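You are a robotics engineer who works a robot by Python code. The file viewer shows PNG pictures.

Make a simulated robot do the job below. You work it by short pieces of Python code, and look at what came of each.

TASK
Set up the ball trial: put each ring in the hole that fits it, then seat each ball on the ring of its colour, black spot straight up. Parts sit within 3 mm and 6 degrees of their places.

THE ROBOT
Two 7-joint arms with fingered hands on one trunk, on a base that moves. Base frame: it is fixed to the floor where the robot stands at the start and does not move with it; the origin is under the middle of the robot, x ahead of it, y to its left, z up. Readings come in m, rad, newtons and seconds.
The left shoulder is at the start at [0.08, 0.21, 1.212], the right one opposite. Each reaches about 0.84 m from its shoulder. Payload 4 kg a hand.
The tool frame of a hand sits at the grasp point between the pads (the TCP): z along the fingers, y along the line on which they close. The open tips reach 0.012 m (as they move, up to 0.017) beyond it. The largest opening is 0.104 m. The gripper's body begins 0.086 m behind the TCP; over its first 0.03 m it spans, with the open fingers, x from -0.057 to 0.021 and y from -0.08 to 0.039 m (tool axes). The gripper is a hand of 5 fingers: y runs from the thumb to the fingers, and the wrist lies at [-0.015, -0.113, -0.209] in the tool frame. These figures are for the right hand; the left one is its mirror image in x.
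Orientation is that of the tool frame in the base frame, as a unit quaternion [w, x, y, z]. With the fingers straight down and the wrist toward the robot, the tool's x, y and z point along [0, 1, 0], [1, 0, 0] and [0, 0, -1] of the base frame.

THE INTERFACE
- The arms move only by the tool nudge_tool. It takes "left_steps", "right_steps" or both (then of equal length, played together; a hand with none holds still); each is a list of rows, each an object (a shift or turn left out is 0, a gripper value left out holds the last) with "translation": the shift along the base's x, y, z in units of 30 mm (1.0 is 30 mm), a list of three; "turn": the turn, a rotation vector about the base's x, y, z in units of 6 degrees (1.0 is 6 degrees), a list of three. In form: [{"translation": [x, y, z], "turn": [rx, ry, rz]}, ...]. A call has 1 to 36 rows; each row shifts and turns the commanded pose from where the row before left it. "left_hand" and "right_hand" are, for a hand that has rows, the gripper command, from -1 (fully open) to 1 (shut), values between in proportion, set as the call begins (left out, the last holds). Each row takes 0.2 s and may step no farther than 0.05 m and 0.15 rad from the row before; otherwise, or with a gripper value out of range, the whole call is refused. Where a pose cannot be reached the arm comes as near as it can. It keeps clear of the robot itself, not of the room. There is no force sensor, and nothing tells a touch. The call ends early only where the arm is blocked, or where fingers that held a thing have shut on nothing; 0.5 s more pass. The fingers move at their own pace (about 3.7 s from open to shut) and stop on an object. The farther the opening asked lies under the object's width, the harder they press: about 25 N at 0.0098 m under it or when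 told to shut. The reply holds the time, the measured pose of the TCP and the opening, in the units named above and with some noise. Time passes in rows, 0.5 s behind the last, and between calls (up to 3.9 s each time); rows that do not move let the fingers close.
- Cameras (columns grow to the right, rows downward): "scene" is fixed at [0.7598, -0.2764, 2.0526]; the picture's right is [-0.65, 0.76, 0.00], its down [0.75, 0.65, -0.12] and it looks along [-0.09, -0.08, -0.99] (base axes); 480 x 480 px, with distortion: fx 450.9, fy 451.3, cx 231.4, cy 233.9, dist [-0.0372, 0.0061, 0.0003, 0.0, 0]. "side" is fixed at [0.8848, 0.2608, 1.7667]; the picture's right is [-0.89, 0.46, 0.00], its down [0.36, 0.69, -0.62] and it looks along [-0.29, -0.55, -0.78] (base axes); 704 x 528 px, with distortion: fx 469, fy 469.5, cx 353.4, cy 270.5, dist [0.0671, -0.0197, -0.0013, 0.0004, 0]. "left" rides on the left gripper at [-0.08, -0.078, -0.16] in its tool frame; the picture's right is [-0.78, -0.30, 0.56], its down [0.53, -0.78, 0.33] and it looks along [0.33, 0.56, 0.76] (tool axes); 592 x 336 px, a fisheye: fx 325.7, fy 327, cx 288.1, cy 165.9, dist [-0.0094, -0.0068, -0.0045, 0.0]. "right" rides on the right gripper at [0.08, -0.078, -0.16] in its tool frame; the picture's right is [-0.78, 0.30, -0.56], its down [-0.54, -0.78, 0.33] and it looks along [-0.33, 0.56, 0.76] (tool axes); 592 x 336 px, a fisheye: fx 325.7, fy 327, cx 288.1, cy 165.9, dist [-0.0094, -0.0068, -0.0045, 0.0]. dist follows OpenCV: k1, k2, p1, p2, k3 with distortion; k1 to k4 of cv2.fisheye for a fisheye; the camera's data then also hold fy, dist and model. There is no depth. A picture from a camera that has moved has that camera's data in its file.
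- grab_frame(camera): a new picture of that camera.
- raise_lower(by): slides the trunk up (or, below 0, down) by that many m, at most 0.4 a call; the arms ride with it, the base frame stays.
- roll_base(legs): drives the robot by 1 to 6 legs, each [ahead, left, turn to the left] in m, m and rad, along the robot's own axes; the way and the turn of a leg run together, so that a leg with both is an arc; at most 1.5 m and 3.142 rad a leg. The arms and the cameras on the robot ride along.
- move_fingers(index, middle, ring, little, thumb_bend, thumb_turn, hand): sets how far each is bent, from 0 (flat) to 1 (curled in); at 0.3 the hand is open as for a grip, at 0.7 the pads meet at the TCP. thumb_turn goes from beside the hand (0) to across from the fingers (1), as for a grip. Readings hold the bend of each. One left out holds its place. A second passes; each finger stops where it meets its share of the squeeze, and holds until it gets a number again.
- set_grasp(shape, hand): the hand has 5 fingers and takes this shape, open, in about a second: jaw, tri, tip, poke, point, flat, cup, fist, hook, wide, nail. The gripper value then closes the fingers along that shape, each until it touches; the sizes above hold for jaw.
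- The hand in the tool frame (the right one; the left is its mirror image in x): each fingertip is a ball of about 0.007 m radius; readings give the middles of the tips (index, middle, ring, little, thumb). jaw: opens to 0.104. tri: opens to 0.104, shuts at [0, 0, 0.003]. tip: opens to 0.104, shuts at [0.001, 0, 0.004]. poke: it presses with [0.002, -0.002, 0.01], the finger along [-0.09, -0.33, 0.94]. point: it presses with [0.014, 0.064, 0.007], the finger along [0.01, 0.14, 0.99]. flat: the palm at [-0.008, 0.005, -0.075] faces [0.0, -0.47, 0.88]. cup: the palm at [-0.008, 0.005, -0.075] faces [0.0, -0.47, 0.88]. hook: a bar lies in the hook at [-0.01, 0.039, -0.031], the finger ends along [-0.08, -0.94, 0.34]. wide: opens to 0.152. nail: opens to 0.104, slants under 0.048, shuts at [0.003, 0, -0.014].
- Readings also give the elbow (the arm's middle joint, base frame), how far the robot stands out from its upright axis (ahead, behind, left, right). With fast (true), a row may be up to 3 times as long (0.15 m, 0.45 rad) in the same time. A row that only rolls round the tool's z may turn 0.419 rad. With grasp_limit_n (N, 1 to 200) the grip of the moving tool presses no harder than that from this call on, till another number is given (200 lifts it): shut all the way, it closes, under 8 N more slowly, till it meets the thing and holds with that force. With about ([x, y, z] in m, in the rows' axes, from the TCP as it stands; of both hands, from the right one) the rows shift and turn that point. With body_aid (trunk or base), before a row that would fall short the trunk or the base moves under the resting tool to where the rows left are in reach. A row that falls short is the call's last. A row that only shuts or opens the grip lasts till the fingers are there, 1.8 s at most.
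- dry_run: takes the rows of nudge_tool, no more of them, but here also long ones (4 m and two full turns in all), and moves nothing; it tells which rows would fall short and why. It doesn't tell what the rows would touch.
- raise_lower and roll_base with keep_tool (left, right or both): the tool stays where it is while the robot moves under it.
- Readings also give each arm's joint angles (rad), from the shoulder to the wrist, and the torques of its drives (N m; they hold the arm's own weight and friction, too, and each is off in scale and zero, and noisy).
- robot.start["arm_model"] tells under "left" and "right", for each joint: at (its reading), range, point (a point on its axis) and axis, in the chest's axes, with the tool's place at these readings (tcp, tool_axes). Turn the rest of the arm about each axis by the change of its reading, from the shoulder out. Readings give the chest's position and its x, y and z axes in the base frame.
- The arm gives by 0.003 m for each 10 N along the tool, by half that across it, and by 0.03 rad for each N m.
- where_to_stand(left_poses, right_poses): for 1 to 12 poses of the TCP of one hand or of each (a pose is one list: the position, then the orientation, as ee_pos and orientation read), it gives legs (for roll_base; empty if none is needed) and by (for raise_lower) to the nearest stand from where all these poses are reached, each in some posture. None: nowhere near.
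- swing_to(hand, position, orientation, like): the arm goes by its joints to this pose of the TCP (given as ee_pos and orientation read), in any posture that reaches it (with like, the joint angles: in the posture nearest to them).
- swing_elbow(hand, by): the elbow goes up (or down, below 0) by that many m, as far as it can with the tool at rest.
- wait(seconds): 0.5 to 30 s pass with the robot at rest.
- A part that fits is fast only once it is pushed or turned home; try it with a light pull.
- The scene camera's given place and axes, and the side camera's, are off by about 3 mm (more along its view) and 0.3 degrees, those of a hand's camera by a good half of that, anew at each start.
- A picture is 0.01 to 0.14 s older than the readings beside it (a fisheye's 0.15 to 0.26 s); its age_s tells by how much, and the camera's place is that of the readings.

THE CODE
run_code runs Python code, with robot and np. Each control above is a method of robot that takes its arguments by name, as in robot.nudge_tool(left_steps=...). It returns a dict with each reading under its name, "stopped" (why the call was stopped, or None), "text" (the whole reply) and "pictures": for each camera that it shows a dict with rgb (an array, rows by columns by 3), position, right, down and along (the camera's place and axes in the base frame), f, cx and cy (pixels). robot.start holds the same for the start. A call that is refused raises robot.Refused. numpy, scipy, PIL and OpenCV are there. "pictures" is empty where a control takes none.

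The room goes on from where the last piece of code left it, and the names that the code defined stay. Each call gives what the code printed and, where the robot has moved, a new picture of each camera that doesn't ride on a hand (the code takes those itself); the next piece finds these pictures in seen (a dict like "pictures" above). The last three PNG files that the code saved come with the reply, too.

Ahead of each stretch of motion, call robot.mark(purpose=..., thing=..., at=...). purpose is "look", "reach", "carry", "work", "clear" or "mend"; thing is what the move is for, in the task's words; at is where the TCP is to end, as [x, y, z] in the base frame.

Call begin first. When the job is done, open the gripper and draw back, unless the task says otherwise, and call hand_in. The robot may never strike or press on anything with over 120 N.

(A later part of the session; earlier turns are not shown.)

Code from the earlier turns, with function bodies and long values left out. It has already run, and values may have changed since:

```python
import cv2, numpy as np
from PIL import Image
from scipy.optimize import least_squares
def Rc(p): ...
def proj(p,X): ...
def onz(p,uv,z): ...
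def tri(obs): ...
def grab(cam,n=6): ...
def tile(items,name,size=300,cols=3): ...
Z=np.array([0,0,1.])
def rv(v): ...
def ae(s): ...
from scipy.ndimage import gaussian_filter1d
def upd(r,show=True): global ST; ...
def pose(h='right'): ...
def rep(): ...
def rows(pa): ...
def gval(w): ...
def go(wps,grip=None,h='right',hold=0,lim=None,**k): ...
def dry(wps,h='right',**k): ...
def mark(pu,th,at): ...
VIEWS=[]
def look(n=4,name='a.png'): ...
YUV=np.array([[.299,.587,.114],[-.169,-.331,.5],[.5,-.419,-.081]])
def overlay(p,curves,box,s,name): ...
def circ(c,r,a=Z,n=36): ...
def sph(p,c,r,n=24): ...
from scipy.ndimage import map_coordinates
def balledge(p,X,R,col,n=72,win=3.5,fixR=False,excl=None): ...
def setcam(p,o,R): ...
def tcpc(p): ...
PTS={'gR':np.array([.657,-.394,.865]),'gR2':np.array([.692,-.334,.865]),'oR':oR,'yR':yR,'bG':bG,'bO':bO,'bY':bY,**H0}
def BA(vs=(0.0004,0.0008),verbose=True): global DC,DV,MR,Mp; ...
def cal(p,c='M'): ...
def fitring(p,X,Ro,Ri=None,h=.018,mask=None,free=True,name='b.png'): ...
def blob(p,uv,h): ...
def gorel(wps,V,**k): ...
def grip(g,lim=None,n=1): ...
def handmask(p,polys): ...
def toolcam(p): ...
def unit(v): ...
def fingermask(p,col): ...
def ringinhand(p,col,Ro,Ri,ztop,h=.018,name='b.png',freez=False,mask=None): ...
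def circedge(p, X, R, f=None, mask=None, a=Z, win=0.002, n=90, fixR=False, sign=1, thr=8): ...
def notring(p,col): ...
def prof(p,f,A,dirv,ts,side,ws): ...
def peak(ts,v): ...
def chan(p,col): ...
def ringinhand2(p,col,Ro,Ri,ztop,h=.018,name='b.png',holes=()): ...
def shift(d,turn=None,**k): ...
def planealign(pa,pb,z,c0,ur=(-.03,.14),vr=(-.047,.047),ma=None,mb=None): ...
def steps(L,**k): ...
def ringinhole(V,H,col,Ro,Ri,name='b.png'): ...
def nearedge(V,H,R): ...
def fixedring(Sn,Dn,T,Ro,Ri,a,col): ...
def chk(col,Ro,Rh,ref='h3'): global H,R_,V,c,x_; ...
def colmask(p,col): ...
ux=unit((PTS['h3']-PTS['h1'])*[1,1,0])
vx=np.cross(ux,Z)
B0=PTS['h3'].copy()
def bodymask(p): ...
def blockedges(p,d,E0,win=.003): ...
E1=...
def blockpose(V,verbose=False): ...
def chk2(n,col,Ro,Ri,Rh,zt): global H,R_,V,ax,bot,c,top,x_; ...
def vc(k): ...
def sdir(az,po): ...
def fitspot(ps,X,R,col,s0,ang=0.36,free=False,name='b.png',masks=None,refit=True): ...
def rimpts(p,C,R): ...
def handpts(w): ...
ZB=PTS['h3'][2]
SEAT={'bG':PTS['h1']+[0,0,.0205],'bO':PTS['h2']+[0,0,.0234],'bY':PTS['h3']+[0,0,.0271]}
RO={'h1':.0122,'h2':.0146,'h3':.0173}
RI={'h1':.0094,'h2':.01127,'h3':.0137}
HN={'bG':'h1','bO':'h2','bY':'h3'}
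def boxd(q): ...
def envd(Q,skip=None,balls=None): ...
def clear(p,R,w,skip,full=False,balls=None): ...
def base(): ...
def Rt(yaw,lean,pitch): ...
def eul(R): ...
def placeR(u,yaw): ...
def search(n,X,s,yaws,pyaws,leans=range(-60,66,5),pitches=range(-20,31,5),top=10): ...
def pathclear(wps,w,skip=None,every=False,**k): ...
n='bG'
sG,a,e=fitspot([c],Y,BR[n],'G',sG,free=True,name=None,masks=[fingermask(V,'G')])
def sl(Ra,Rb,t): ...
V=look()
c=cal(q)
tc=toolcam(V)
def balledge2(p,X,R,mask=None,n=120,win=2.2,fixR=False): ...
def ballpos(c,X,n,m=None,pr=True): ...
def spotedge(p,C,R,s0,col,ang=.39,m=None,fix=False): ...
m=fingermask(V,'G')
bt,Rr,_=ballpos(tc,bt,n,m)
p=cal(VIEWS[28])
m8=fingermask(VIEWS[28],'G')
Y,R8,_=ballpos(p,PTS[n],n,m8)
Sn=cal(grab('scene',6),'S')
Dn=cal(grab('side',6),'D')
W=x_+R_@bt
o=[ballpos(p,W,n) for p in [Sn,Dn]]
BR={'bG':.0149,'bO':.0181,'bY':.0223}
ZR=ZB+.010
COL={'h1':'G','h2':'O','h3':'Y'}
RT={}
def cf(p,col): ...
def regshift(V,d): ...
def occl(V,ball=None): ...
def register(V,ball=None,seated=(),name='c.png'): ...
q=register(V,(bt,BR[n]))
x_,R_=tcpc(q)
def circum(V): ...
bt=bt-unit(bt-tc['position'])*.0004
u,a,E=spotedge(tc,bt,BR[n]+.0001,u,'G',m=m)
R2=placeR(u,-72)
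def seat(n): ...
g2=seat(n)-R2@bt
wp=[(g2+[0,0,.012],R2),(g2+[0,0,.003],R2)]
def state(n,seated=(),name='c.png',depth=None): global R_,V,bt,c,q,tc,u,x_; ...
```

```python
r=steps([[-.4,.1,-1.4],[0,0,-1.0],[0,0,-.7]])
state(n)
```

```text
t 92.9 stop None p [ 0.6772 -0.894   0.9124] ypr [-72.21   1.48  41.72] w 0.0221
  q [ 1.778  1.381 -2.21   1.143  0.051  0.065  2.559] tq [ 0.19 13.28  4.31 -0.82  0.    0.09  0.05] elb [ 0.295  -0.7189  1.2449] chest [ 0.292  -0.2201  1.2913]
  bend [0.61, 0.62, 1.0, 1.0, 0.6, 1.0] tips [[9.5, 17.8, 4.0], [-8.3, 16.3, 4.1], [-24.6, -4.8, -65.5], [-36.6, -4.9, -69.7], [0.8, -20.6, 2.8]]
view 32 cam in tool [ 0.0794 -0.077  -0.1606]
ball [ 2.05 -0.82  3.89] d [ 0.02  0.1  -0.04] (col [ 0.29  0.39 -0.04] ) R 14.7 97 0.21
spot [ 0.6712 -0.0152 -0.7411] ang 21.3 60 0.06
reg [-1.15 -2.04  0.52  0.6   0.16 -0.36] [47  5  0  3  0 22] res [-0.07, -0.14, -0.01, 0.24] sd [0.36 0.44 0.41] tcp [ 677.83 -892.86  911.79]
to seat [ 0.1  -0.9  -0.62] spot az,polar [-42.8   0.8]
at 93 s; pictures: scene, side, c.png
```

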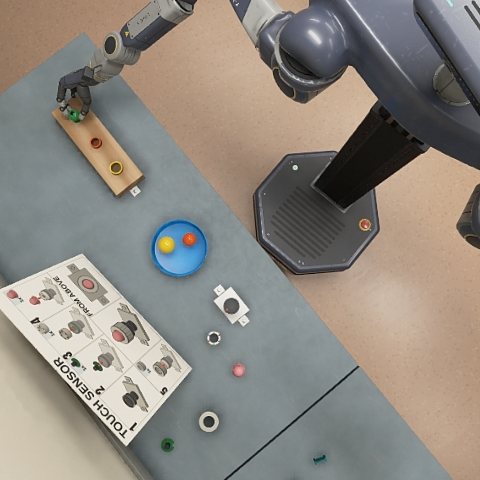

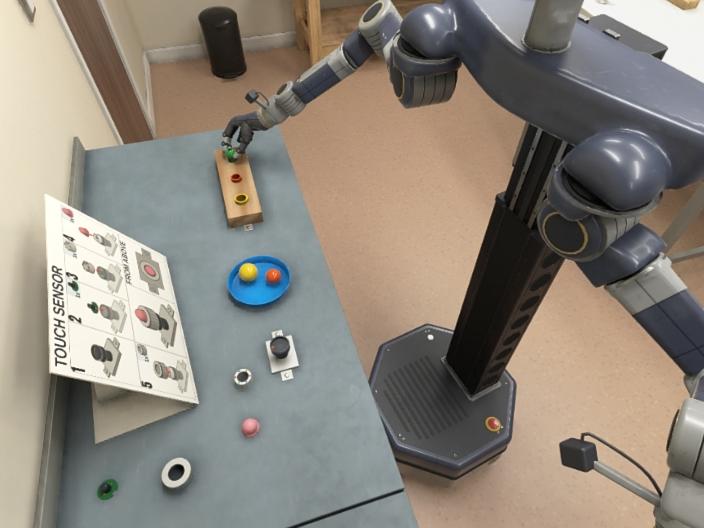

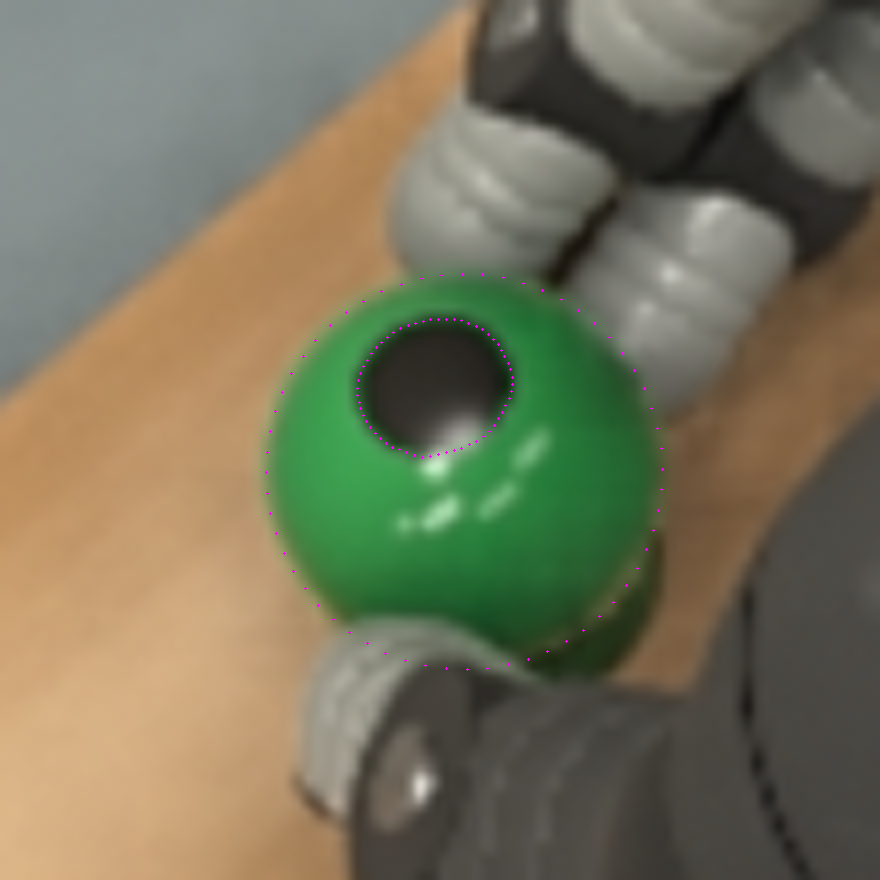

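```python
r=steps([[0.1,-.5,-.5]])
state(n,name=None)
assert ae(R_@u)[1]<3
mark('clear','green ball',seat(n)+[0,0,.06])
r=grip(gval(.042))
state(n)
```

```text
t 93.2 stop None p [ 0.6773 -0.8933  0.9125] ypr [-72.12   1.69  41.76] w 0.0223
  q [ 1.78   1.377 -2.208  1.14   0.051  0.068  2.557] tq [ 0.63 12.61  3.64 -0.5  -0.19  0.06 -0.13] elb [ 0.2931 -0.7146  1.2484] chest [ 0.292  -0.22    1.2913]
  bend [0.61, 0.62, 1.0, 1.0, 0.6, 1.0] tips [[9.5, 17.8, 4.0], [-9.2, 17.0, 4.5], [-25.1, -5.3, -66.9], [-36.6, -4.9, -69.7], [1.2, -20.7, 3.0]]
view 33 cam in tool [ 0.0785 -0.0782 -0.1606]
ball [ 2.15 -0.7   3.88] d [ 0.1   0.12 -0.01] (col [ 0.34  0.42 -0.04] ) R 14.77 101 0.17
spot [ 0.6728 -0.0034 -0.7398] ang 21.4 60 0.05
reg [-2.17 -1.46  0.48  0.43 -0.04 -0.13] [47  5  0  3  0 22] res [-0.04, -0.24, -0.29, 0.18] sd [0.36 0.4  0.42] tcp [ 677.69 -892.82  911.51]
to seat [ 0.14 -0.83 -0.4 ] spot az,polar [-47.8   1.5]
t 95.0 stop None p [ 0.6773 -0.8938  0.9111] ypr [-72.05   1.56  41.63] w 0.04
  q [ 1.78   1.375 -2.208  1.138  0.049  0.068  2.555] tq [ 0.04 14.72  4.75 -0.79  0.05 -0.12  0.09] elb [ 0.2931 -0.7146  1.2484] chest [ 0.2921 -0.2201  1.2913]
  bend [0.53, 0.54, 0.96, 0.97, 0.55, 1.0] tips [[9.3, 28.1, 5.3], [-8.5, 28.6, 3.3], [-25.3, -6.9, -56.1], [-34.9, -8.2, -62.2], [-0.6, -29.1, 2.7]]
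view 34 cam in tool [ 0.0796 -0.0786 -0.1603]
ball [3.03 0.5  3.73] d [ 0.88  1.19 -0.15] (col [ 1.15  1.53 -0.19] ) R 14.71 110 0.22
spot [ 0.6785  0.1218 -0.7244] ang 21.1 60 0.06
reg [-0.64 -1.02  1.08  0.22  0.22  0.11] [45  5  0  5  0 22] res [-0.07, -0.35, -0.23, 0.24] sd [0.35 0.38 0.38] tcp [ 677.28 -892.79  910.1 ]
to seat [-0.35  0.13  0.34] spot az,polar [-62.7   8.6]
at 95 s; pictures: scene, side, c.png
```

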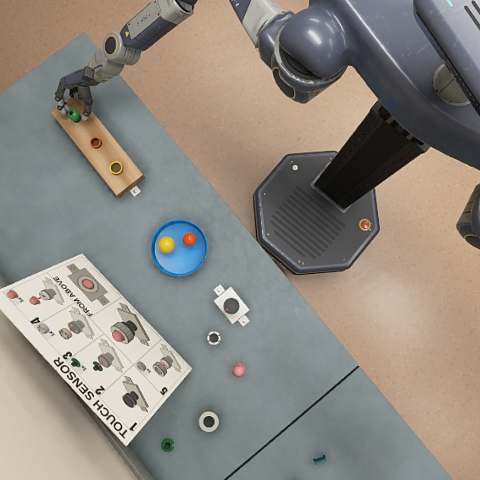

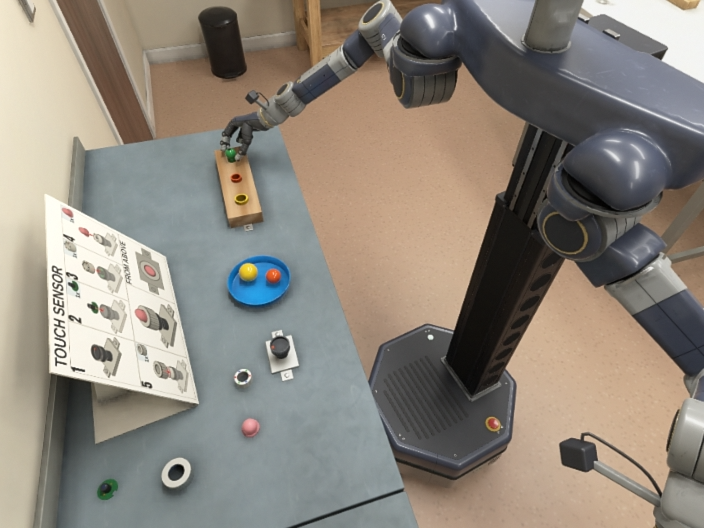

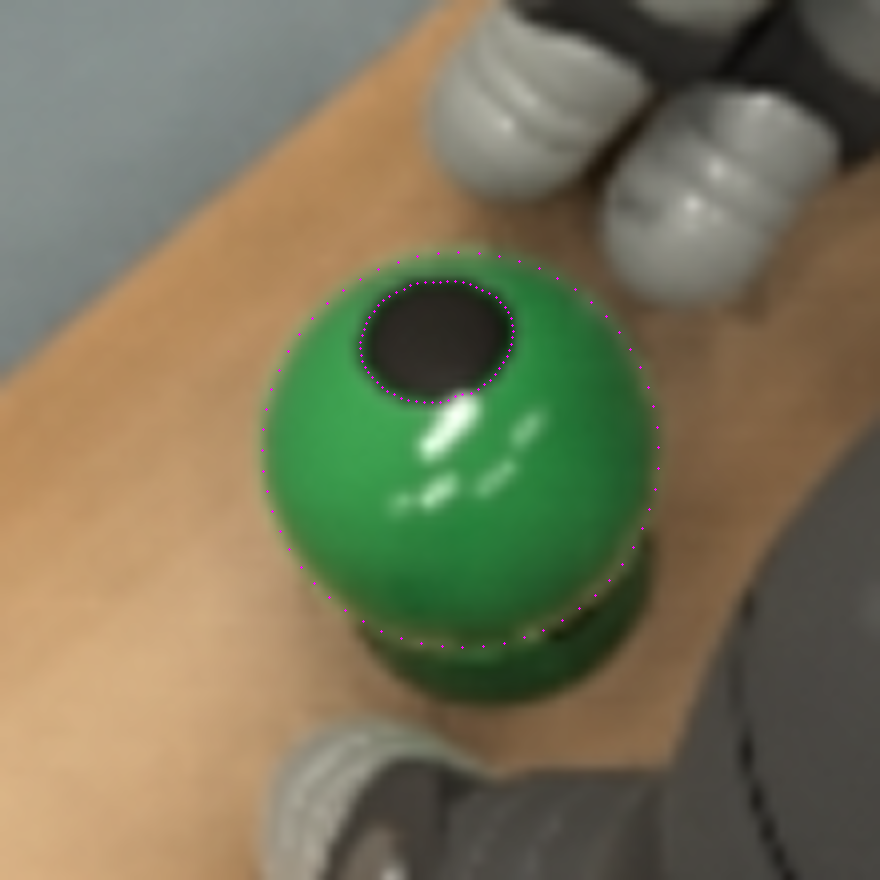

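```python
SEATM={n:x_+R_@bt};print(SEATM[n]*1000)
seat0=seat
def seat(n): return SEATM[n] if n in SEATM else seat0(n)
mark('mend','green ball',x_)
r=grip(1,5)
state(n)
```

```text
[ 681.9381 -891.8005  909.3183]
t 96.5 stop None p [ 0.6773 -0.8937  0.911 ] ypr [-72.05   1.56  41.63] w 0.0236
  q [ 1.78   1.375 -2.208  1.138  0.049  0.068  2.555] tq [ 0.29 14.74  4.42 -0.54  0.05 -0.05  0.03] elb [ 0.2931 -0.7146  1.2484] chest [ 0.2921 -0.2201  1.2913]
  bend [0.6, 0.63, 0.97, 0.98, 0.6, 1.0] tips [[8.9, 19.4, 4.3], [-8.9, 16.1, 4.1], [-25.3, -7.0, -59.0], [-36.1, -8.3, -65.2], [-0.2, -21.4, 3.6]]
view 35 cam in tool [ 0.0796 -0.0785 -0.1603]
ball [ 3.08 -0.49  4.21] d [ 0.05 -0.99  0.48] (col [ 0.52 -0.49  0.47] ) R 14.85 102 0.2
spot [ 0.696   0.1191 -0.7081] ang 21.5 60 0.07
reg [-0.48 -1.05  0.9   0.14  0.25  0.21] [48  5  0  2  0 22] res [-0.07, -0.34, -0.7, 0.26] sd [0.37 0.38 0.46] tcp [ 677.22 -892.77  910.18]
to seat [ 0.03 -1.08  0.22] spot az,polar [-53.7   8.8]
at 97 s; pictures: scene, side, c.png
```

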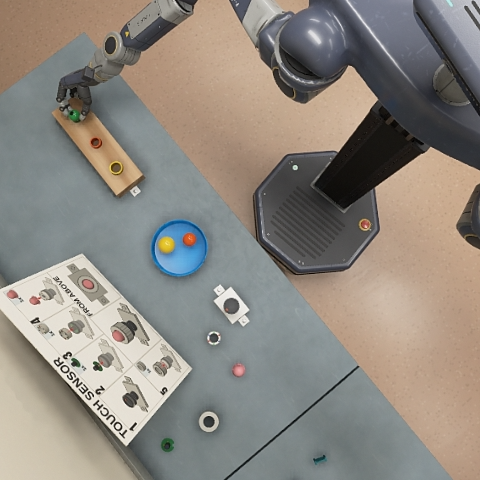

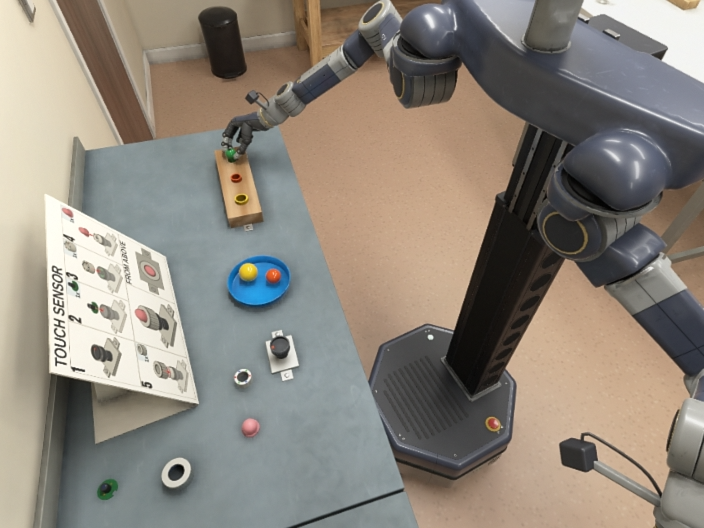

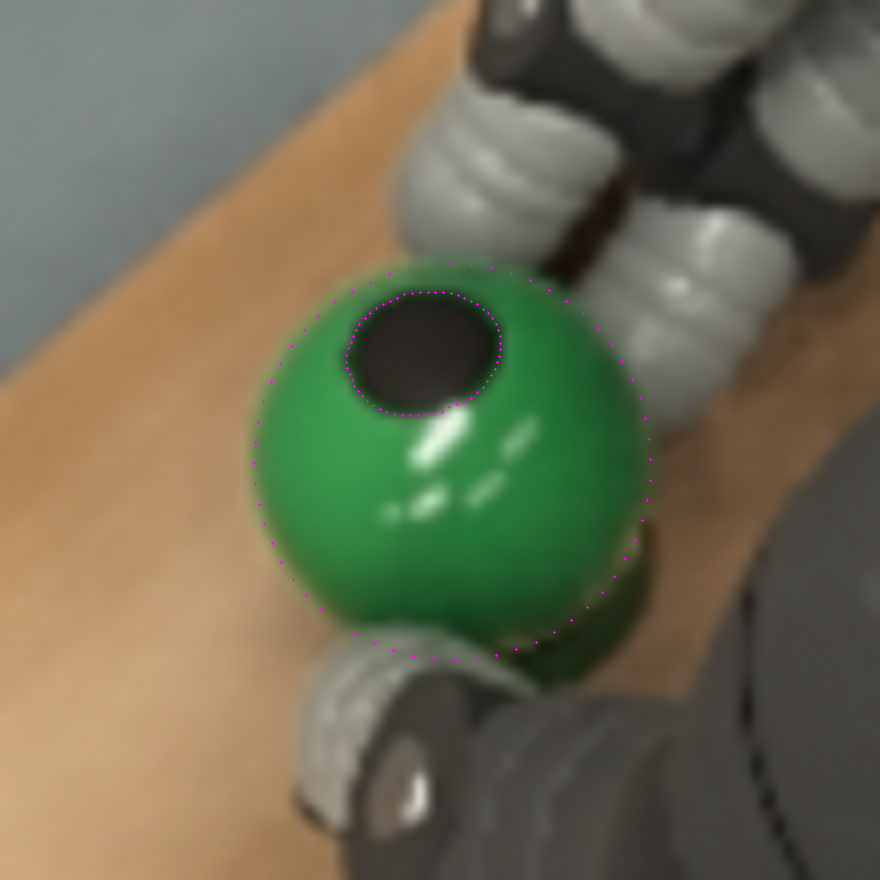

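```python
def upright(R,u): 
    s=R@u;return rv(unit(np.cross(s,Z))*np.arccos(s[2]))@R
R2=upright(R_,u);W=x_+R_@bt;W2=W+[0,-.0004,.0002];Rm=sl(R_,R2,.5);print(eul(R2),clear(W2-R2@bt,R2,.040,n,1))
wp=[(W+[0,0,.0012]-R_@bt,R_),(W2+[0,0,.0012]-Rm@bt,Rm),(W2+[0,0,.0012]-R2@bt,R2),(W2-R2@bt,R2)]
rs=rows([(x_,R_)]+wp);print(robot.dry_run(right_steps=rs)['text'])
r=upd(robot.nudge_tool(right_steps=rs))
state(n)
```

```text
[-72.3 -44.5   6.8] h1/th:8.3 block/mid:8.6 table/wr2:118.8 h2/th:50.2
every row is in reach
right fingertips at the last pose, as now bent (base frame): [[0.692, -0.909, 0.917], [0.679, -0.911, 0.904], [0.617, -0.903, 0.936], [0.606, -0.906, 0.931], [0.673, -0.873, 0.907]]
t 99.1 stop None p [ 0.6773 -0.8943  0.9114] ypr [-72.1   -6.48  44.41] w 0.0236
  q [ 1.854  1.272 -2.147  1.164  1.368  0.115  1.044] tq [ 0.18 13.36  5.12  0.25 -0.08  1.04 -0.01] elb [ 0.2736 -0.7058  1.2148] chest [ 0.293  -0.2199  1.2919]
  bend [0.61, 0.63, 0.99, 1.0, 0.6, 1.0] tips [[8.9, 19.4, 4.3], [-9.6, 14.5, 3.9], [-24.3, -5.9, -62.4], [-36.3, -7.8, -67.0], [-0.2, -21.4, 3.6]]
view 36 cam in tool [ 0.0805 -0.0785 -0.1594]
ball [ 2.89 -0.72  4.23] d [-0.18 -0.23  0.02] (col [0.51 0.2  0.14] ) R 15.02 97 0.19
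spot [ 0.6981  0.1104 -0.7074] ang 21.3 60 0.06
reg [-0.64 -0.54  0.78  1.02  0.47 -0.86] [42  4  0  1  0 24] res [-0.12, -0.2, -0.27, 0.3] sd [0.39 0.5  0.5 ] tcp [ 678.33 -893.36  910.4 ]
to seat [-0.99 -0.55 -0.01] spot az,polar [48.2  0.3]
at 99 s; pictures: scene, side, c.png
```

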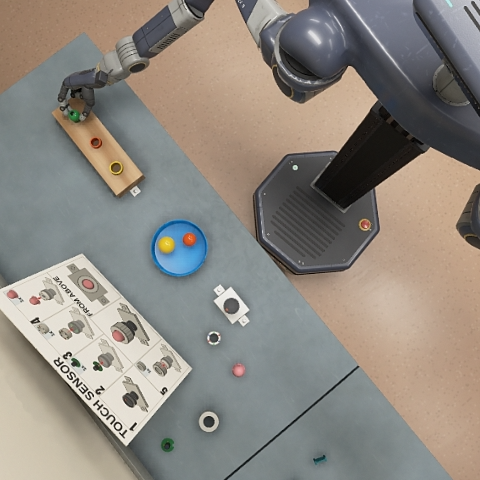

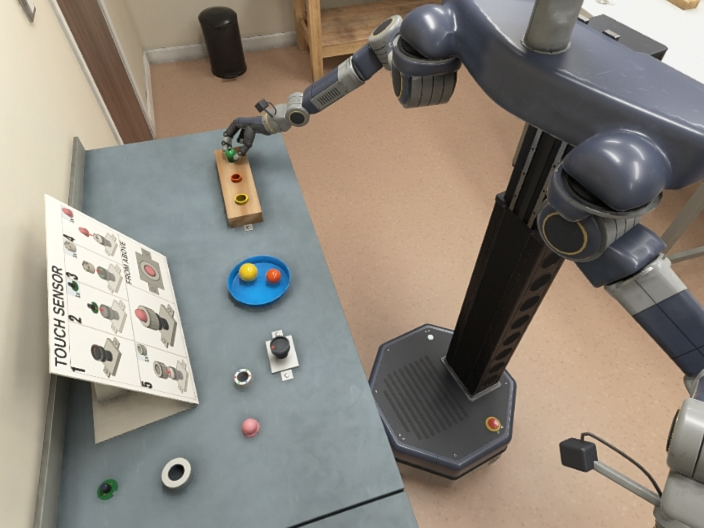

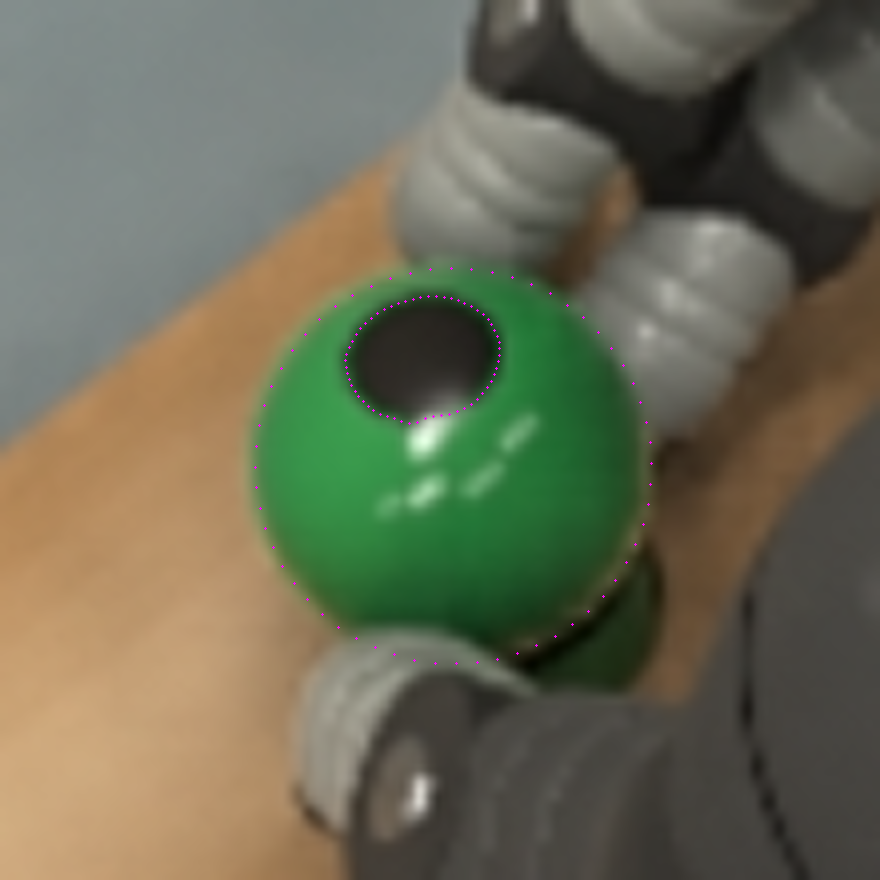

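```python
def fixedball(n,W,k=6):
    global Sn,Dn
    Sn=cal(grab('scene',k),'S');Dn=cal(grab('side',k),'D')
    o=[ballpos(p,W,n) for p in [Sn,Dn]]
    tile([(Sn,proj(Sn,W),14),(Dn,proj(Dn,W),14)],'a.png',450,2);return o
o=fixedball(n,seat(n))
tile([(VIEWS[i],(275,230),40) for i in [31,32,33,34,35,36]],'b.png',400)
for i in range(29,37): print(i,circum(VIEWS[i])*1000)
```

```text
ball [ 682.59 -889.55  908.06] d [ 0.65  2.25 -1.25] (col [-0.21 -0.68  0.38] ) R 13.95 120 0.24
ball [ 681.8  -894.36  912.81] d [-0.14 -2.56  3.5 ] (col [-0.35 -1.83  2.56] ) R 12.63 120 0.18
29 [ 2.0932 -0.709   3.4486]
30 [ 2.0932 -0.709   3.4486]
31 [ 2.0932 -0.709   3.4486]
32 [ 2.0932 -0.709   3.4486]
33 [ 0.8997 -0.4946  3.6557]
34 [-0.2968  0.3272  3.4959]
35 [ 3.4414 -0.7973  3.9455]
36 [ 4.4112 -1.0137  3.9509]
at 99 s; pictures: a.png, b.png
```

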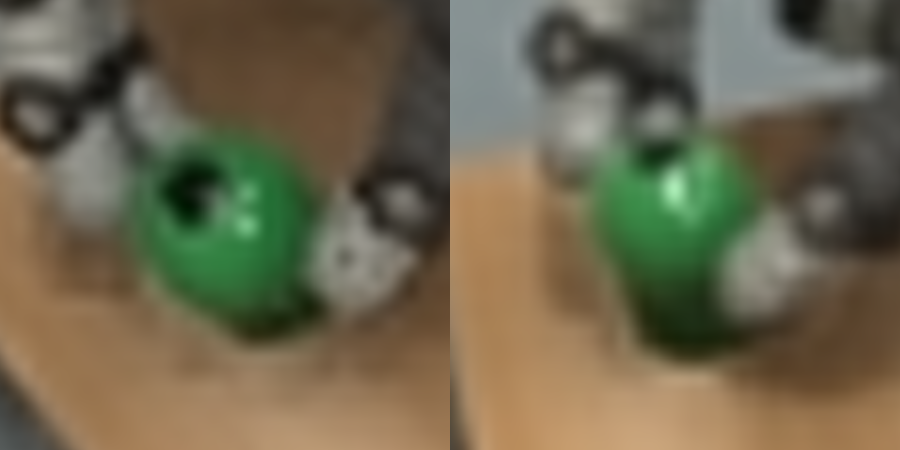

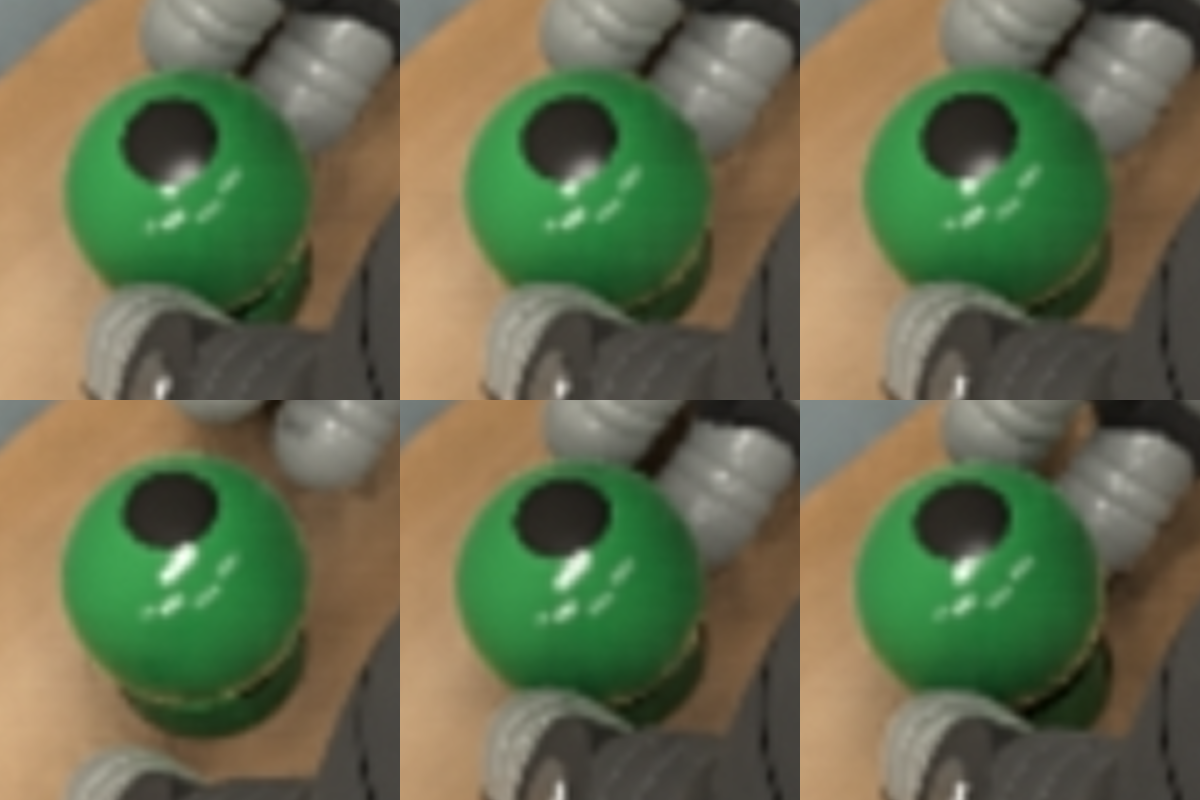

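```python
bt=bt-unit(bt-tc['position'])*.0006
r=steps([[-.8,-.45,-.3]])
state(n)
```

```text
t 99.8 stop None p [ 0.676  -0.8944  0.9107] ypr [-72.24  -6.55  44.41] w 0.0236
  q [ 1.85   1.283 -2.162  1.162  1.363  0.127  1.063] tq [-0.04 13.97  4.96 -0.29 -0.04  1.1   0.06] elb [ 0.2734 -0.7048  1.2186] chest [ 0.2927 -0.2199  1.2919]
  bend [0.61, 0.63, 0.99, 1.0, 0.6, 1.0] tips [[8.9, 19.4, 4.3], [-9.6, 14.5, 3.9], [-24.3, -5.9, -62.4], [-36.3, -7.8, -67.0], [-0.2, -21.4, 3.6]]
view 37 cam in tool [ 0.0802 -0.077  -0.16  ]
ball [ 3.39 -0.84  3.8 ] d [0.26 0.11 0.07] (col [0.73 0.48 0.12] ) R 14.79 102 0.23
spot [ 0.6846  0.1111 -0.7204] ang 21.4 60 0.06
reg [-0.63 -0.57  0.28  1.26  0.73 -0.99] [43  5  0  0  0 24] res [-0.14, -0.1, 0.7] sd [0.43 0.61 0.56] tcp [ 676.76 -895.01  910.55]
to seat [ 0.59  0.9  -0.78] spot az,polar [-176.2    0.8]
at 100 s; pictures: scene, side, c.png
```

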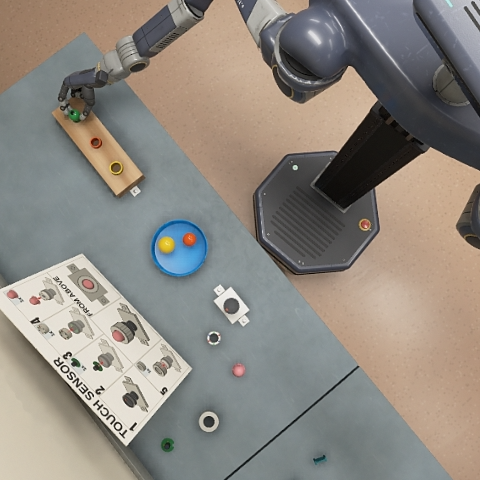

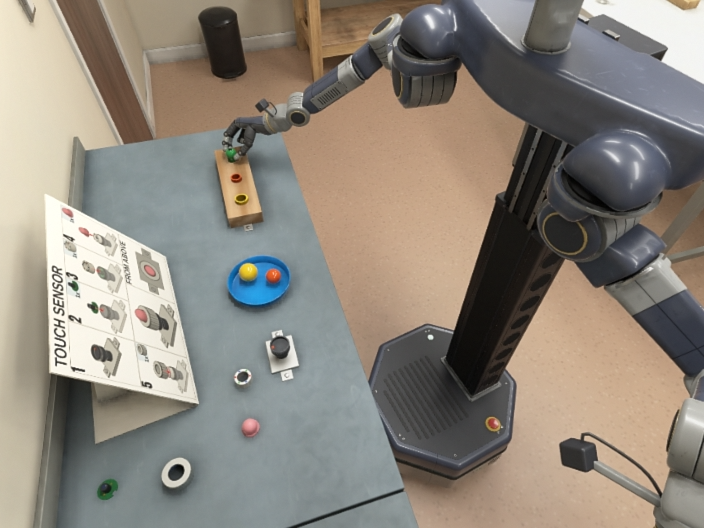

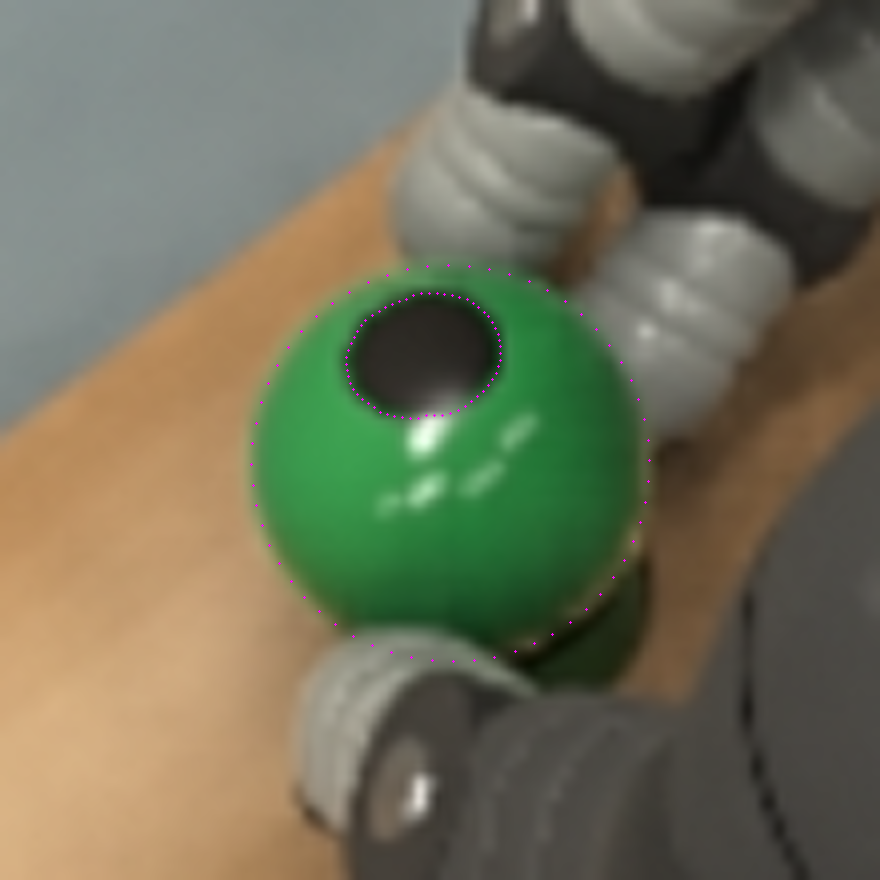

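```python
HR={'h1':.01275,'h2':.0152,'h3':.018}
def footoff(V,n,bt,q=None):
    hn=HN[n];q=q or register(V,(bt,BR[n]),name=None);c=cal(q);x_,R_=tcpc(q);tc=toolcam(V)
    m=fingermask(V,'O' if n!='bO' else 'G').copy();cv2.fillPoly(m,[proj(tc,sph(tc,bt,BR[n]+.0002,40)).round().astype(np.int32)],0)
    m[:int(proj(c,PTS[hn])[1]-6)]=0
    X,R,e,E=circedge(c,PTS[hn],HR[hn],mask=m,fixR=True,win=.0013,n=180)
    print('   hole-ball',np.round((X-(x_+R_@bt))*1000,2),'hole dev',np.round((X-PTS[hn])*1000,2),len(E),round(e,2))
for i in range(31,38):
    b=ballpos(tc,np.array([.0025,-.0005,.0038]),n,fingermask(VIEWS[i],'G'),pr=False)[0];b=onz(tc,proj(tc,b),.0038);print(i,np.round(b*1000,2));footoff(VIEWS[i],n,b)
```

```text
31 [ 3.39 -0.84  3.8 ]
reg [-0.7  -0.5   1.04  0.32  0.2  -0.23] [43  4  0  3  0 21] res [-0.07, -0.29, -0.05, 0.21] sd [0.37 0.39 0.43] tcp [ 678.42 -893.97  914.04]
   hole-ball [ -1.89  -0.14 -25.18] hole dev [-0.72 -0.29  0.  ] 7 0.16
32 [ 3.38 -0.85  3.8 ]
reg [-1.15 -2.04  0.52  0.6   0.16 -0.36] [47  5  0  3  0 22] res [-0.07, -0.14, -0.01, 0.24] sd [0.36 0.44 0.41] tcp [ 677.83 -892.86  911.79]
   hole-ball [ -0.33  -2.17 -22.94] hole dev [ 0.25 -1.21  0.  ] 29 0.13
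33 [ 3.37 -0.86  3.8 ]
reg [-2.17 -1.46  0.48  0.43 -0.04 -0.13] [47  5  0  3  0 22] res [-0.04, -0.24, -0.29, 0.18] sd [0.36 0.4  0.42] tcp [ 677.69 -892.82  911.51]
   hole-ball [ -0.27  -2.32 -22.64] hole dev [ 0.16 -1.32  0.  ] 32 0.09
34 [ 3.35 -0.86  3.8 ]
reg [-0.64 -1.02  1.08  0.22  0.22  0.11] [45  5  0  5  0 22] res [-0.07, -0.35, -0.23, 0.24] sd [0.35 0.38 0.38] tcp [ 677.28 -892.79  910.1 ]
   hole-ball [ -0.13  -1.2  -21.21] hole dev [-0.13 -0.18  0.  ] 67 0.1
35 [ 3.38 -0.84  3.8 ]
reg [-0.48 -1.05  0.9   0.14  0.25  0.21] [48  5  0  2  0 22] res [-0.07, -0.34, -0.7, 0.26] sd [0.37 0.38 0.46] tcp [ 677.22 -892.77  910.18]
   hole-ball [ -0.07  -1.8  -21.32] hole dev [-0.1  -0.75  0.  ] 36 0.06
36 [ 3.38 -0.84  3.8 ]
reg [-0.64 -0.54  0.78  1.02  0.47 -0.86] [42  4  0  1  0 24] res [-0.12, -0.2, -0.27, 0.3] sd [0.39 0.5  0.5 ] tcp [ 678.33 -893.36  910.4 ]
   hole-ball [  0.81  -3.63 -21.66] hole dev [ 1.93 -3.23  0.  ] 13 0.14
37 [ 3.38 -0.84  3.8 ]
reg [-0.63 -0.57  0.28  1.26  0.73 -0.99] [43  5  0  0  0 24] res [-0.14, -0.1, 0.7] sd [0.43 0.61 0.56] tcp [ 676.76 -895.01  910.55]
   hole-ball [  0.79  -2.15 -21.79] hole dev [ 0.33 -3.4   0.  ] 18 0.09
at 100 s; pictures: none, as the robot has not moved
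```

```python
ims=[]
for i in [34,35,36,37]:
    Vi=VIEWS[i];t_=toolcam(Vi);b=ballpos(t_,np.array([.0025,-.0005,.0038]),n,fingermask(Vi,'G'),pr=False)[0];b=onz(t_,proj(t_,b),.0038)
    qi=register(Vi,(b,BR[n]),name='c.png');ci=cal(qi);footoff(Vi,n,b,qi)
    overlay(ci,[circ(PTS['h1'],.01275,n=60),circ(RT['h1'],.0122,n=30)],(250,215,310,270),9,'d.png');ims.append(np.array(Image.open('d.png')))
Image.fromarray(np.vstack([np.hstack(ims[:2]),np.hstack(ims[2:])])).save('b.png')
overlay(ci,[circ(PTS['h2'],.0152,n=30),circ(RT['h2'],.0146,n=60)],(150,270,240,336),9,'d.png')
```

```text
reg [-0.64 -1.02  1.08  0.22  0.22  0.11] [45  5  0  5  0 22] res [-0.07, -0.35, -0.23, 0.24] sd [0.35 0.38 0.38] tcp [ 677.28 -892.79  910.1 ]
   hole-ball [ -0.26   0.26 -20.94] hole dev [-0.1  -0.11  0.  ] 74 0.11
reg [-0.48 -1.05  0.9   0.14  0.25  0.21] [48  5  0  2  0 22] res [-0.07, -0.34, -0.7, 0.26] sd [0.37 0.38 0.46] tcp [ 677.22 -892.77  910.18]
   hole-ball [ -0.03  -1.61 -21.24] hole dev [-0.1  -0.75  0.  ] 34 0.07
reg [-0.64 -0.54  0.78  1.02  0.47 -0.86] [42  4  0  1  0 24] res [-0.12, -0.2, -0.27, 0.3] sd [0.39 0.5  0.5 ] tcp [ 678.33 -893.36  910.4 ]
   hole-ball [  1.03  -3.62 -21.45] hole dev [ 1.93 -3.23  0.  ] 13 0.14
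reg [-0.63 -0.57  0.28  1.26  0.73 -0.99] [43  5  0  0  0 24] res [-0.14, -0.1, 0.7] sd [0.43 0.61 0.56] tcp [ 676.76 -895.01  910.55]
   hole-ball [  0.79  -2.15 -21.79] hole dev [ 0.33 -3.4   0.  ] 18 0.09
at 100 s; pictures: c.png, b.png, d.png
```

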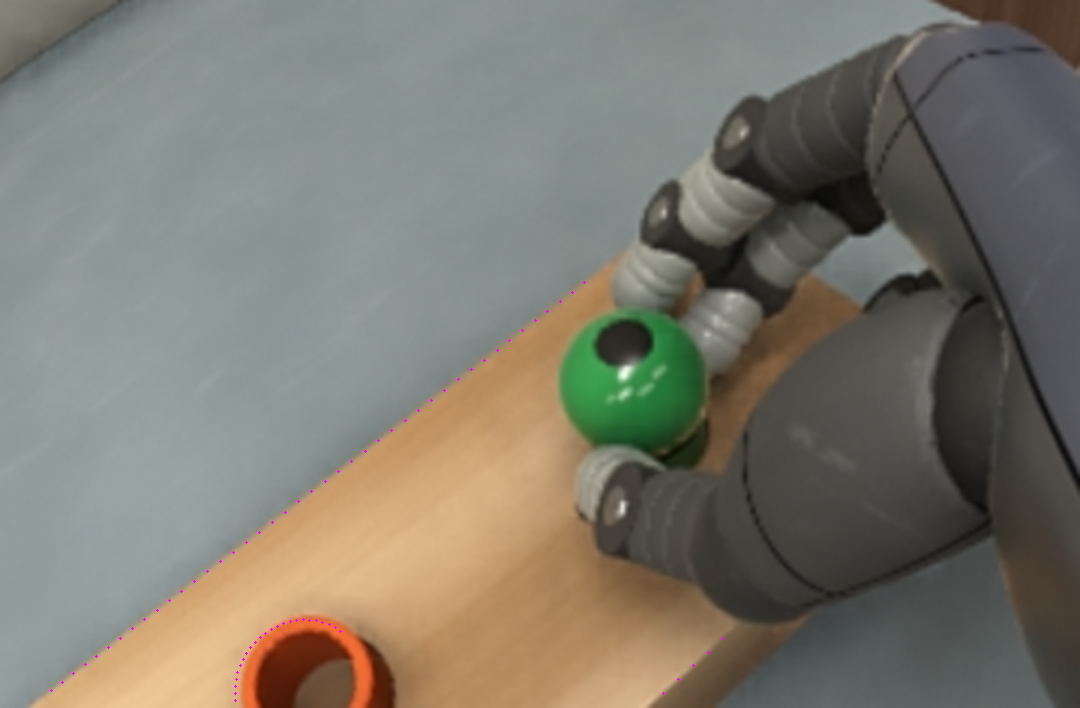

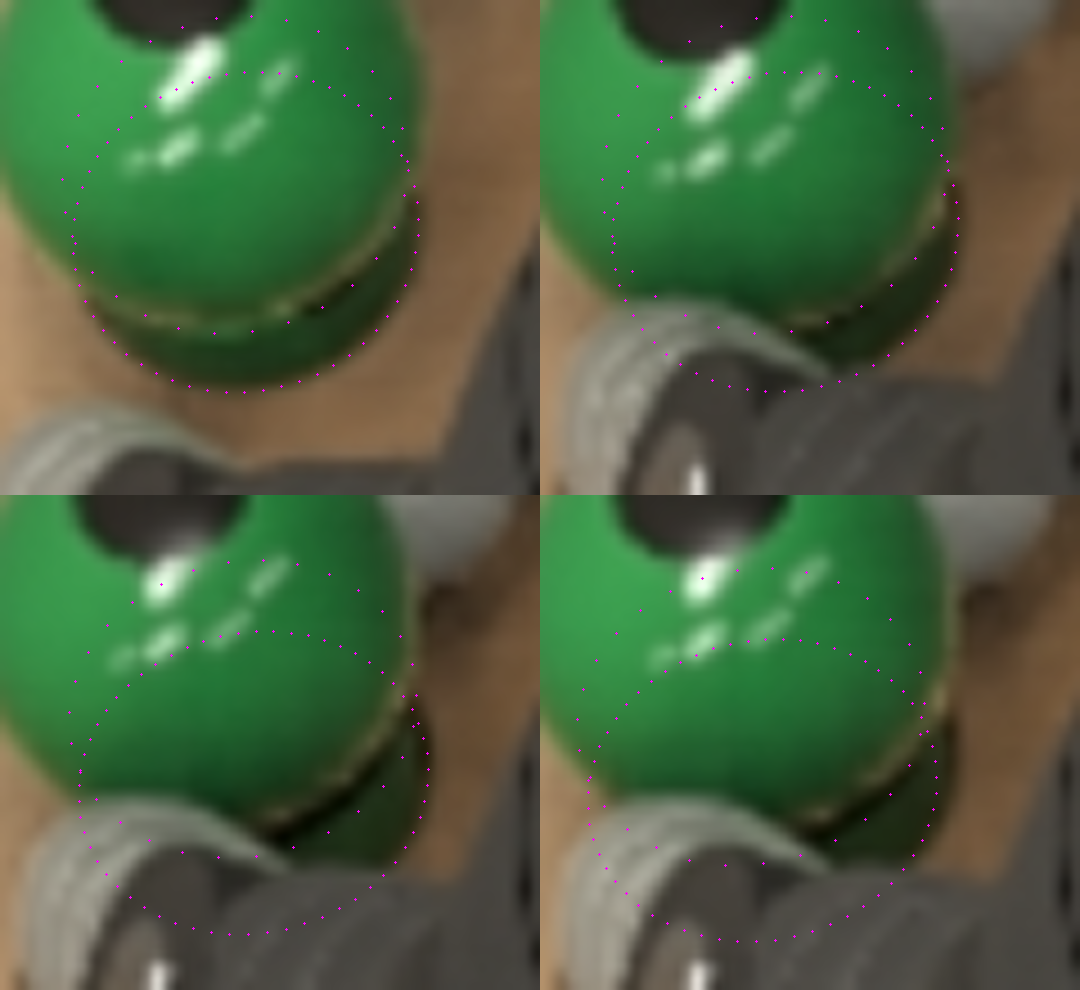

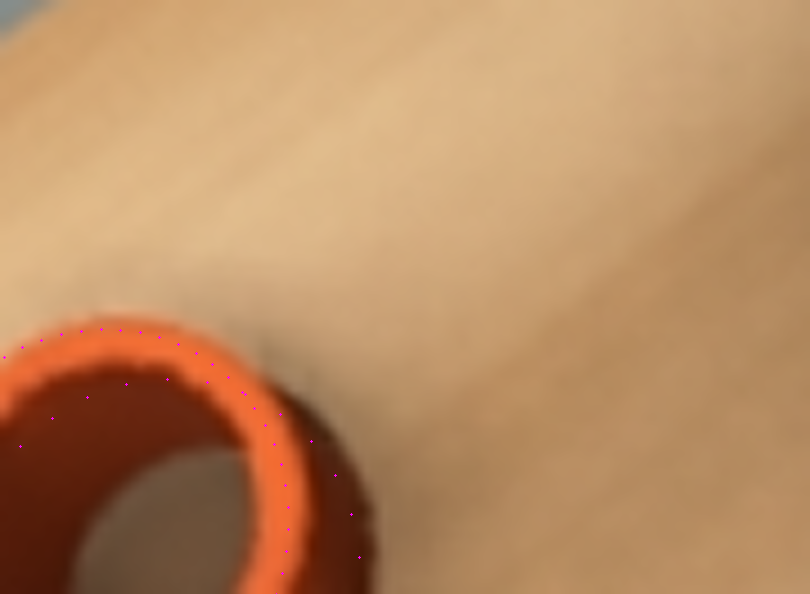

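```python
def register(V,ball=None,seated=(),name='c.png'):
    p0=cal(V);m=occl(V,ball);z=np.zeros(6);rgb=V['rgbf'];im=rgb@YUV.T*[1,1.2,1.2];sm=rgb.sum(-1)+20
    F={4:(rgb[...,1]-rgb[...,0])/sm,5:(rgb[...,0]-rgb[...,1])/sm,6:(rgb[...,1]-rgb[...,2])/sm}
    def cam(z): return setcam(p0,p0['position']-z[:3]*.001,rv(z[3:]*.0015)@Rc(p0))
    for it,win in enumerate([4.5,3,1.8,1.6]):
        p=cam(z);mm=m.copy();C=[]
        for b in seated: cv2.fillPoly(mm,[proj(p,sph(p,SEAT[b],BR[b]+.001,40)).round().astype(np.int32)],0)
        for k,(nrm,al,ts) in enumerate([(vx,ux,np.arange(-.232,.052,.004)),(-vx,ux,np.arange(-.232,.052,.003)),(ux,vx,np.r_[np.arange(-.04,-.015,.003),np.arange(.016,.041,.003)]),(-ux,vx,np.arange(-.04,.041,.002))]):
            C+=[(B0+t*al+E1[k]*nrm,al,nrm,k) for t in ts]
        for j,hn in enumerate(RT):
            for t in np.linspace(0,2*np.pi,60,endpoint=False):
                nn=np.array([np.cos(t),np.sin(t),0]);f=nn@unit(p['position']-RT[hn]-RO[hn]*nn)
                if f<-.03: C.append((RT[hn]+RO[hn]*nn,np.cross(Z,nn),nn,4+j))
                if f>.05: C.append((PTS[hn]+HR[hn]*nn,np.cross(Z,nn),nn,7+j))
        Q=np.array([c[0] for c in C]);U=proj(p,Q);T=proj(p,Q+1e-4*np.array([c[1] for c in C]))-U;N=np.c_[-T[:,1],T[:,0]];N/=np.linalg.norm(N,axis=1)[:,None];ob=[]
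        N*=np.sign(((proj(p,Q+1e-4*np.array([c[2] for c in C]))-U)*N).sum(1))[:,None]
        for i in range(len(C)):
            ss=np.linspace(-win,win,31);uv=U[i]+ss[:,None]*N[i];k=C[i][3]
            if uv.min()<1 or uv[:,0].max()>590 or uv[:,1].max()>334: continue
            if mm[np.round(uv[5:-5,1]).astype(int),np.round(uv[5:-5,0]).astype(int)].min()==0: continue
            v=np.array([map_coordinates(im[...,j],[uv[:,1],uv[:,0]],order=1) for j in range(3)]).T
            if np.linalg.norm(v[0]-v[-1])<14: continue
            G=np.gradient(gaussian_filter1d(v,2,axis=0),axis=0)
            if k>=7: gr=np.maximum(G[:,0],0)
            elif k>=4 and it<2: gr=np.maximum(-np.gradient(gaussian_filter1d(map_coordinates(F[k],[uv[:,1],uv[:,0]],order=1),2)),0)
            else: gr=np.linalg.norm(G,axis=1)
            if gr.max()<=0: continue
            gr=np.maximum(gr-.55*gr.max(),0);ob.append((i,gr@uv/gr.sum()))
        I=np.array([o[0] for o in ob]);O=np.array([o[1] for o in ob])
        s=least_squares(lambda z:np.r_[((proj(cam(z),Q[I])-O)*N[I]).sum(1)/.7,z[:3]/1.3,z[3:]],z,loss='soft_l1');z=s.x
    q=setcam(V,V['position']-z[:3]*.001,rv(z[3:]*.0015)@Rc(V));ks=np.array([C[i][3] for i in I])
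    print('reg',np.round(z,2),np.bincount(ks),'res',[round(float(np.median(s.fun[:-6][ks==k])*.7),2) for k in np.unique(ks)],'mad',round(np.median(np.abs(s.fun))*.7,2),'sd',np.round(np.sqrt(np.diag(np.linalg.inv(s.jac.T@s.jac)))[:3],2),'tcp',np.round(tcpc(q)[0]*1000,2))
    if name: overlay(cal(q),[Q[I]],(60,100,420,336),3,name)
    return q
for i in range(31,38):
    Vi=VIEWS[i];t_=toolcam(Vi);b=ballpos(t_,np.array([.0025,-.0005,.0038]),n,fingermask(Vi,'G'),pr=False)[0];b=onz(t_,proj(t_,b),.0038 if i<34 else .0032)
    qi=register(Vi,(b,BR[n]),name=None);xx,RR=tcpc(qi);print('   ',i,np.round(b*1000,2),'ball-hole',np.round((xx+RR@b-PTS['h1'])*1000,2))
```

```text
reg [-0.77 -0.51  1.18  0.25  0.14 -0.06] [45  6  0  3  0 21  0  5 10] res [-0.05, 0.31, 0.05, 0.16, -0.37, 0.14] mad 0.11 sd [0.33 0.35 0.37] tcp [ 678.52 -893.96  913.9 ]
    31 [ 2.1  -0.98  3.8 ] ball-hole [ 0.3  -0.28 24.19]
reg [-1.16 -1.97  0.68  0.67 -0.02 -0.28] [48  7  0  4  0 22  0  7 11] res [-0.04, 0.24, -0.31, 0.26, -0.08, 0.2] mad 0.09 sd [0.32 0.42 0.35] tcp [ 677.89 -892.9   911.64]
    32 [ 2.1  -0.86  3.8 ] ball-hole [-0.29  0.66 21.93]
reg [-2.2  -1.37  0.7   0.49 -0.23 -0.03] [48  7  0  4  0 22  0  7 11] res [-0.02, 0.38, -0.51, 0.23, -0.2, 0.23] mad 0.12 sd [0.33 0.38 0.37] tcp [ 677.77 -892.89  911.32]
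    33 [ 2.19 -0.73  3.8 ] ball-hole [-0.3   0.57 21.65]
reg [-0.64 -1.01  1.24  0.22  0.03  0.17] [45  6  0  6  0 22  0 19 11] res [-0.03, 0.46, -0.14, 0.23, -0.05, 0.13] mad 0.14 sd [0.31 0.34 0.33] tcp [ 677.33 -892.79  909.97]
    34 [3.27 0.25 3.2 ] ball-hole [-0.04 -0.17 21.45]
reg [-0.55 -1.03  1.17  0.17  0.05  0.37] [48  7  0  3  0 22  0  8 11] res [-0.04, 0.43, -0.83, 0.24, -0.21, 0.11] mad 0.13 sd [0.31 0.35 0.38] tcp [ 677.35 -892.76  909.94]
    35 [ 3.55 -0.95  3.2 ] ball-hole [-0.19  1.06 21.63]
reg [-0.7  -0.62  0.91  0.92  0.36 -0.66] [44  6  0  1  0 24  0  4  8] res [-0.11, 0.3, -0.07, 0.29, -0.31, -0.09] mad 0.18 sd [0.34 0.45 0.42] tcp [ 678.44 -893.28  910.29]
    36 [ 3.38 -1.19  3.2 ] ball-hole [ 0.7   0.74 21.93]
reg [-1.05 -2.1   0.77  1.2   0.23 -0.52] [44  6  0  2  0 24  0  5  8] res [-0.09, 0.32, -0.13, 0.3, -0.34, 0.06] mad 0.15 sd [0.33 0.5  0.39] tcp [ 677.35 -893.44  910.12]
    37 [ 3.66 -1.12  3.2 ] ball-hole [-0.18  0.59 21.96]
at 100 s; pictures: none, as the robot has not moved
```

```python
mark('clear','green ball',seat(n)+[0,0,.06])
r=grip(gval(.044))
state(n)
```

```text
t 101.3 stop None p [ 0.6759 -0.8944  0.9105] ypr [-72.29  -6.63  44.25] w 0.0431
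  q [ 1.85   1.281 -2.162  1.161  1.363  0.127  1.063] tq [-0.03 14.04  5.16  0.15  0.01  1.07  0.08] elb [ 0.2734 -0.7048  1.2186] chest [ 0.2926 -0.22    1.2919]
  bend [0.53, 0.54, 0.95, 0.97, 0.54, 1.0] tips [[9.0, 29.3, 3.7], [-8.7, 28.4, 3.9], [-25.4, -6.5, -56.0], [-36.0, -9.1, -63.3], [0.6, -29.9, 2.9]]
view 38 cam in tool [ 0.0798 -0.0767 -0.1602]
ball [ 4.21 -0.66  4.1 ] d [0.83 0.18 0.3 ] (col [1.41 0.85 0.25] ) R 14.81 118 0.31
spot [ 0.7101  0.1462 -0.6888] ang 21.3 60 0.09
reg [-0.38 -1.64  0.92  0.93  0.21 -0.68] [46  6  0  5  0 25  0 12  8] res [-0.07, 0.34, -0.05, 0.29, -0.05, 0.07] mad 0.11 sd [0.31 0.46 0.34] tcp [ 676.62 -893.89  909.74]
to seat [-0.08 -0.33 -0.36] spot az,polar [-32.6   2.4]
at 101 s; pictures: scene, side, c.png
```

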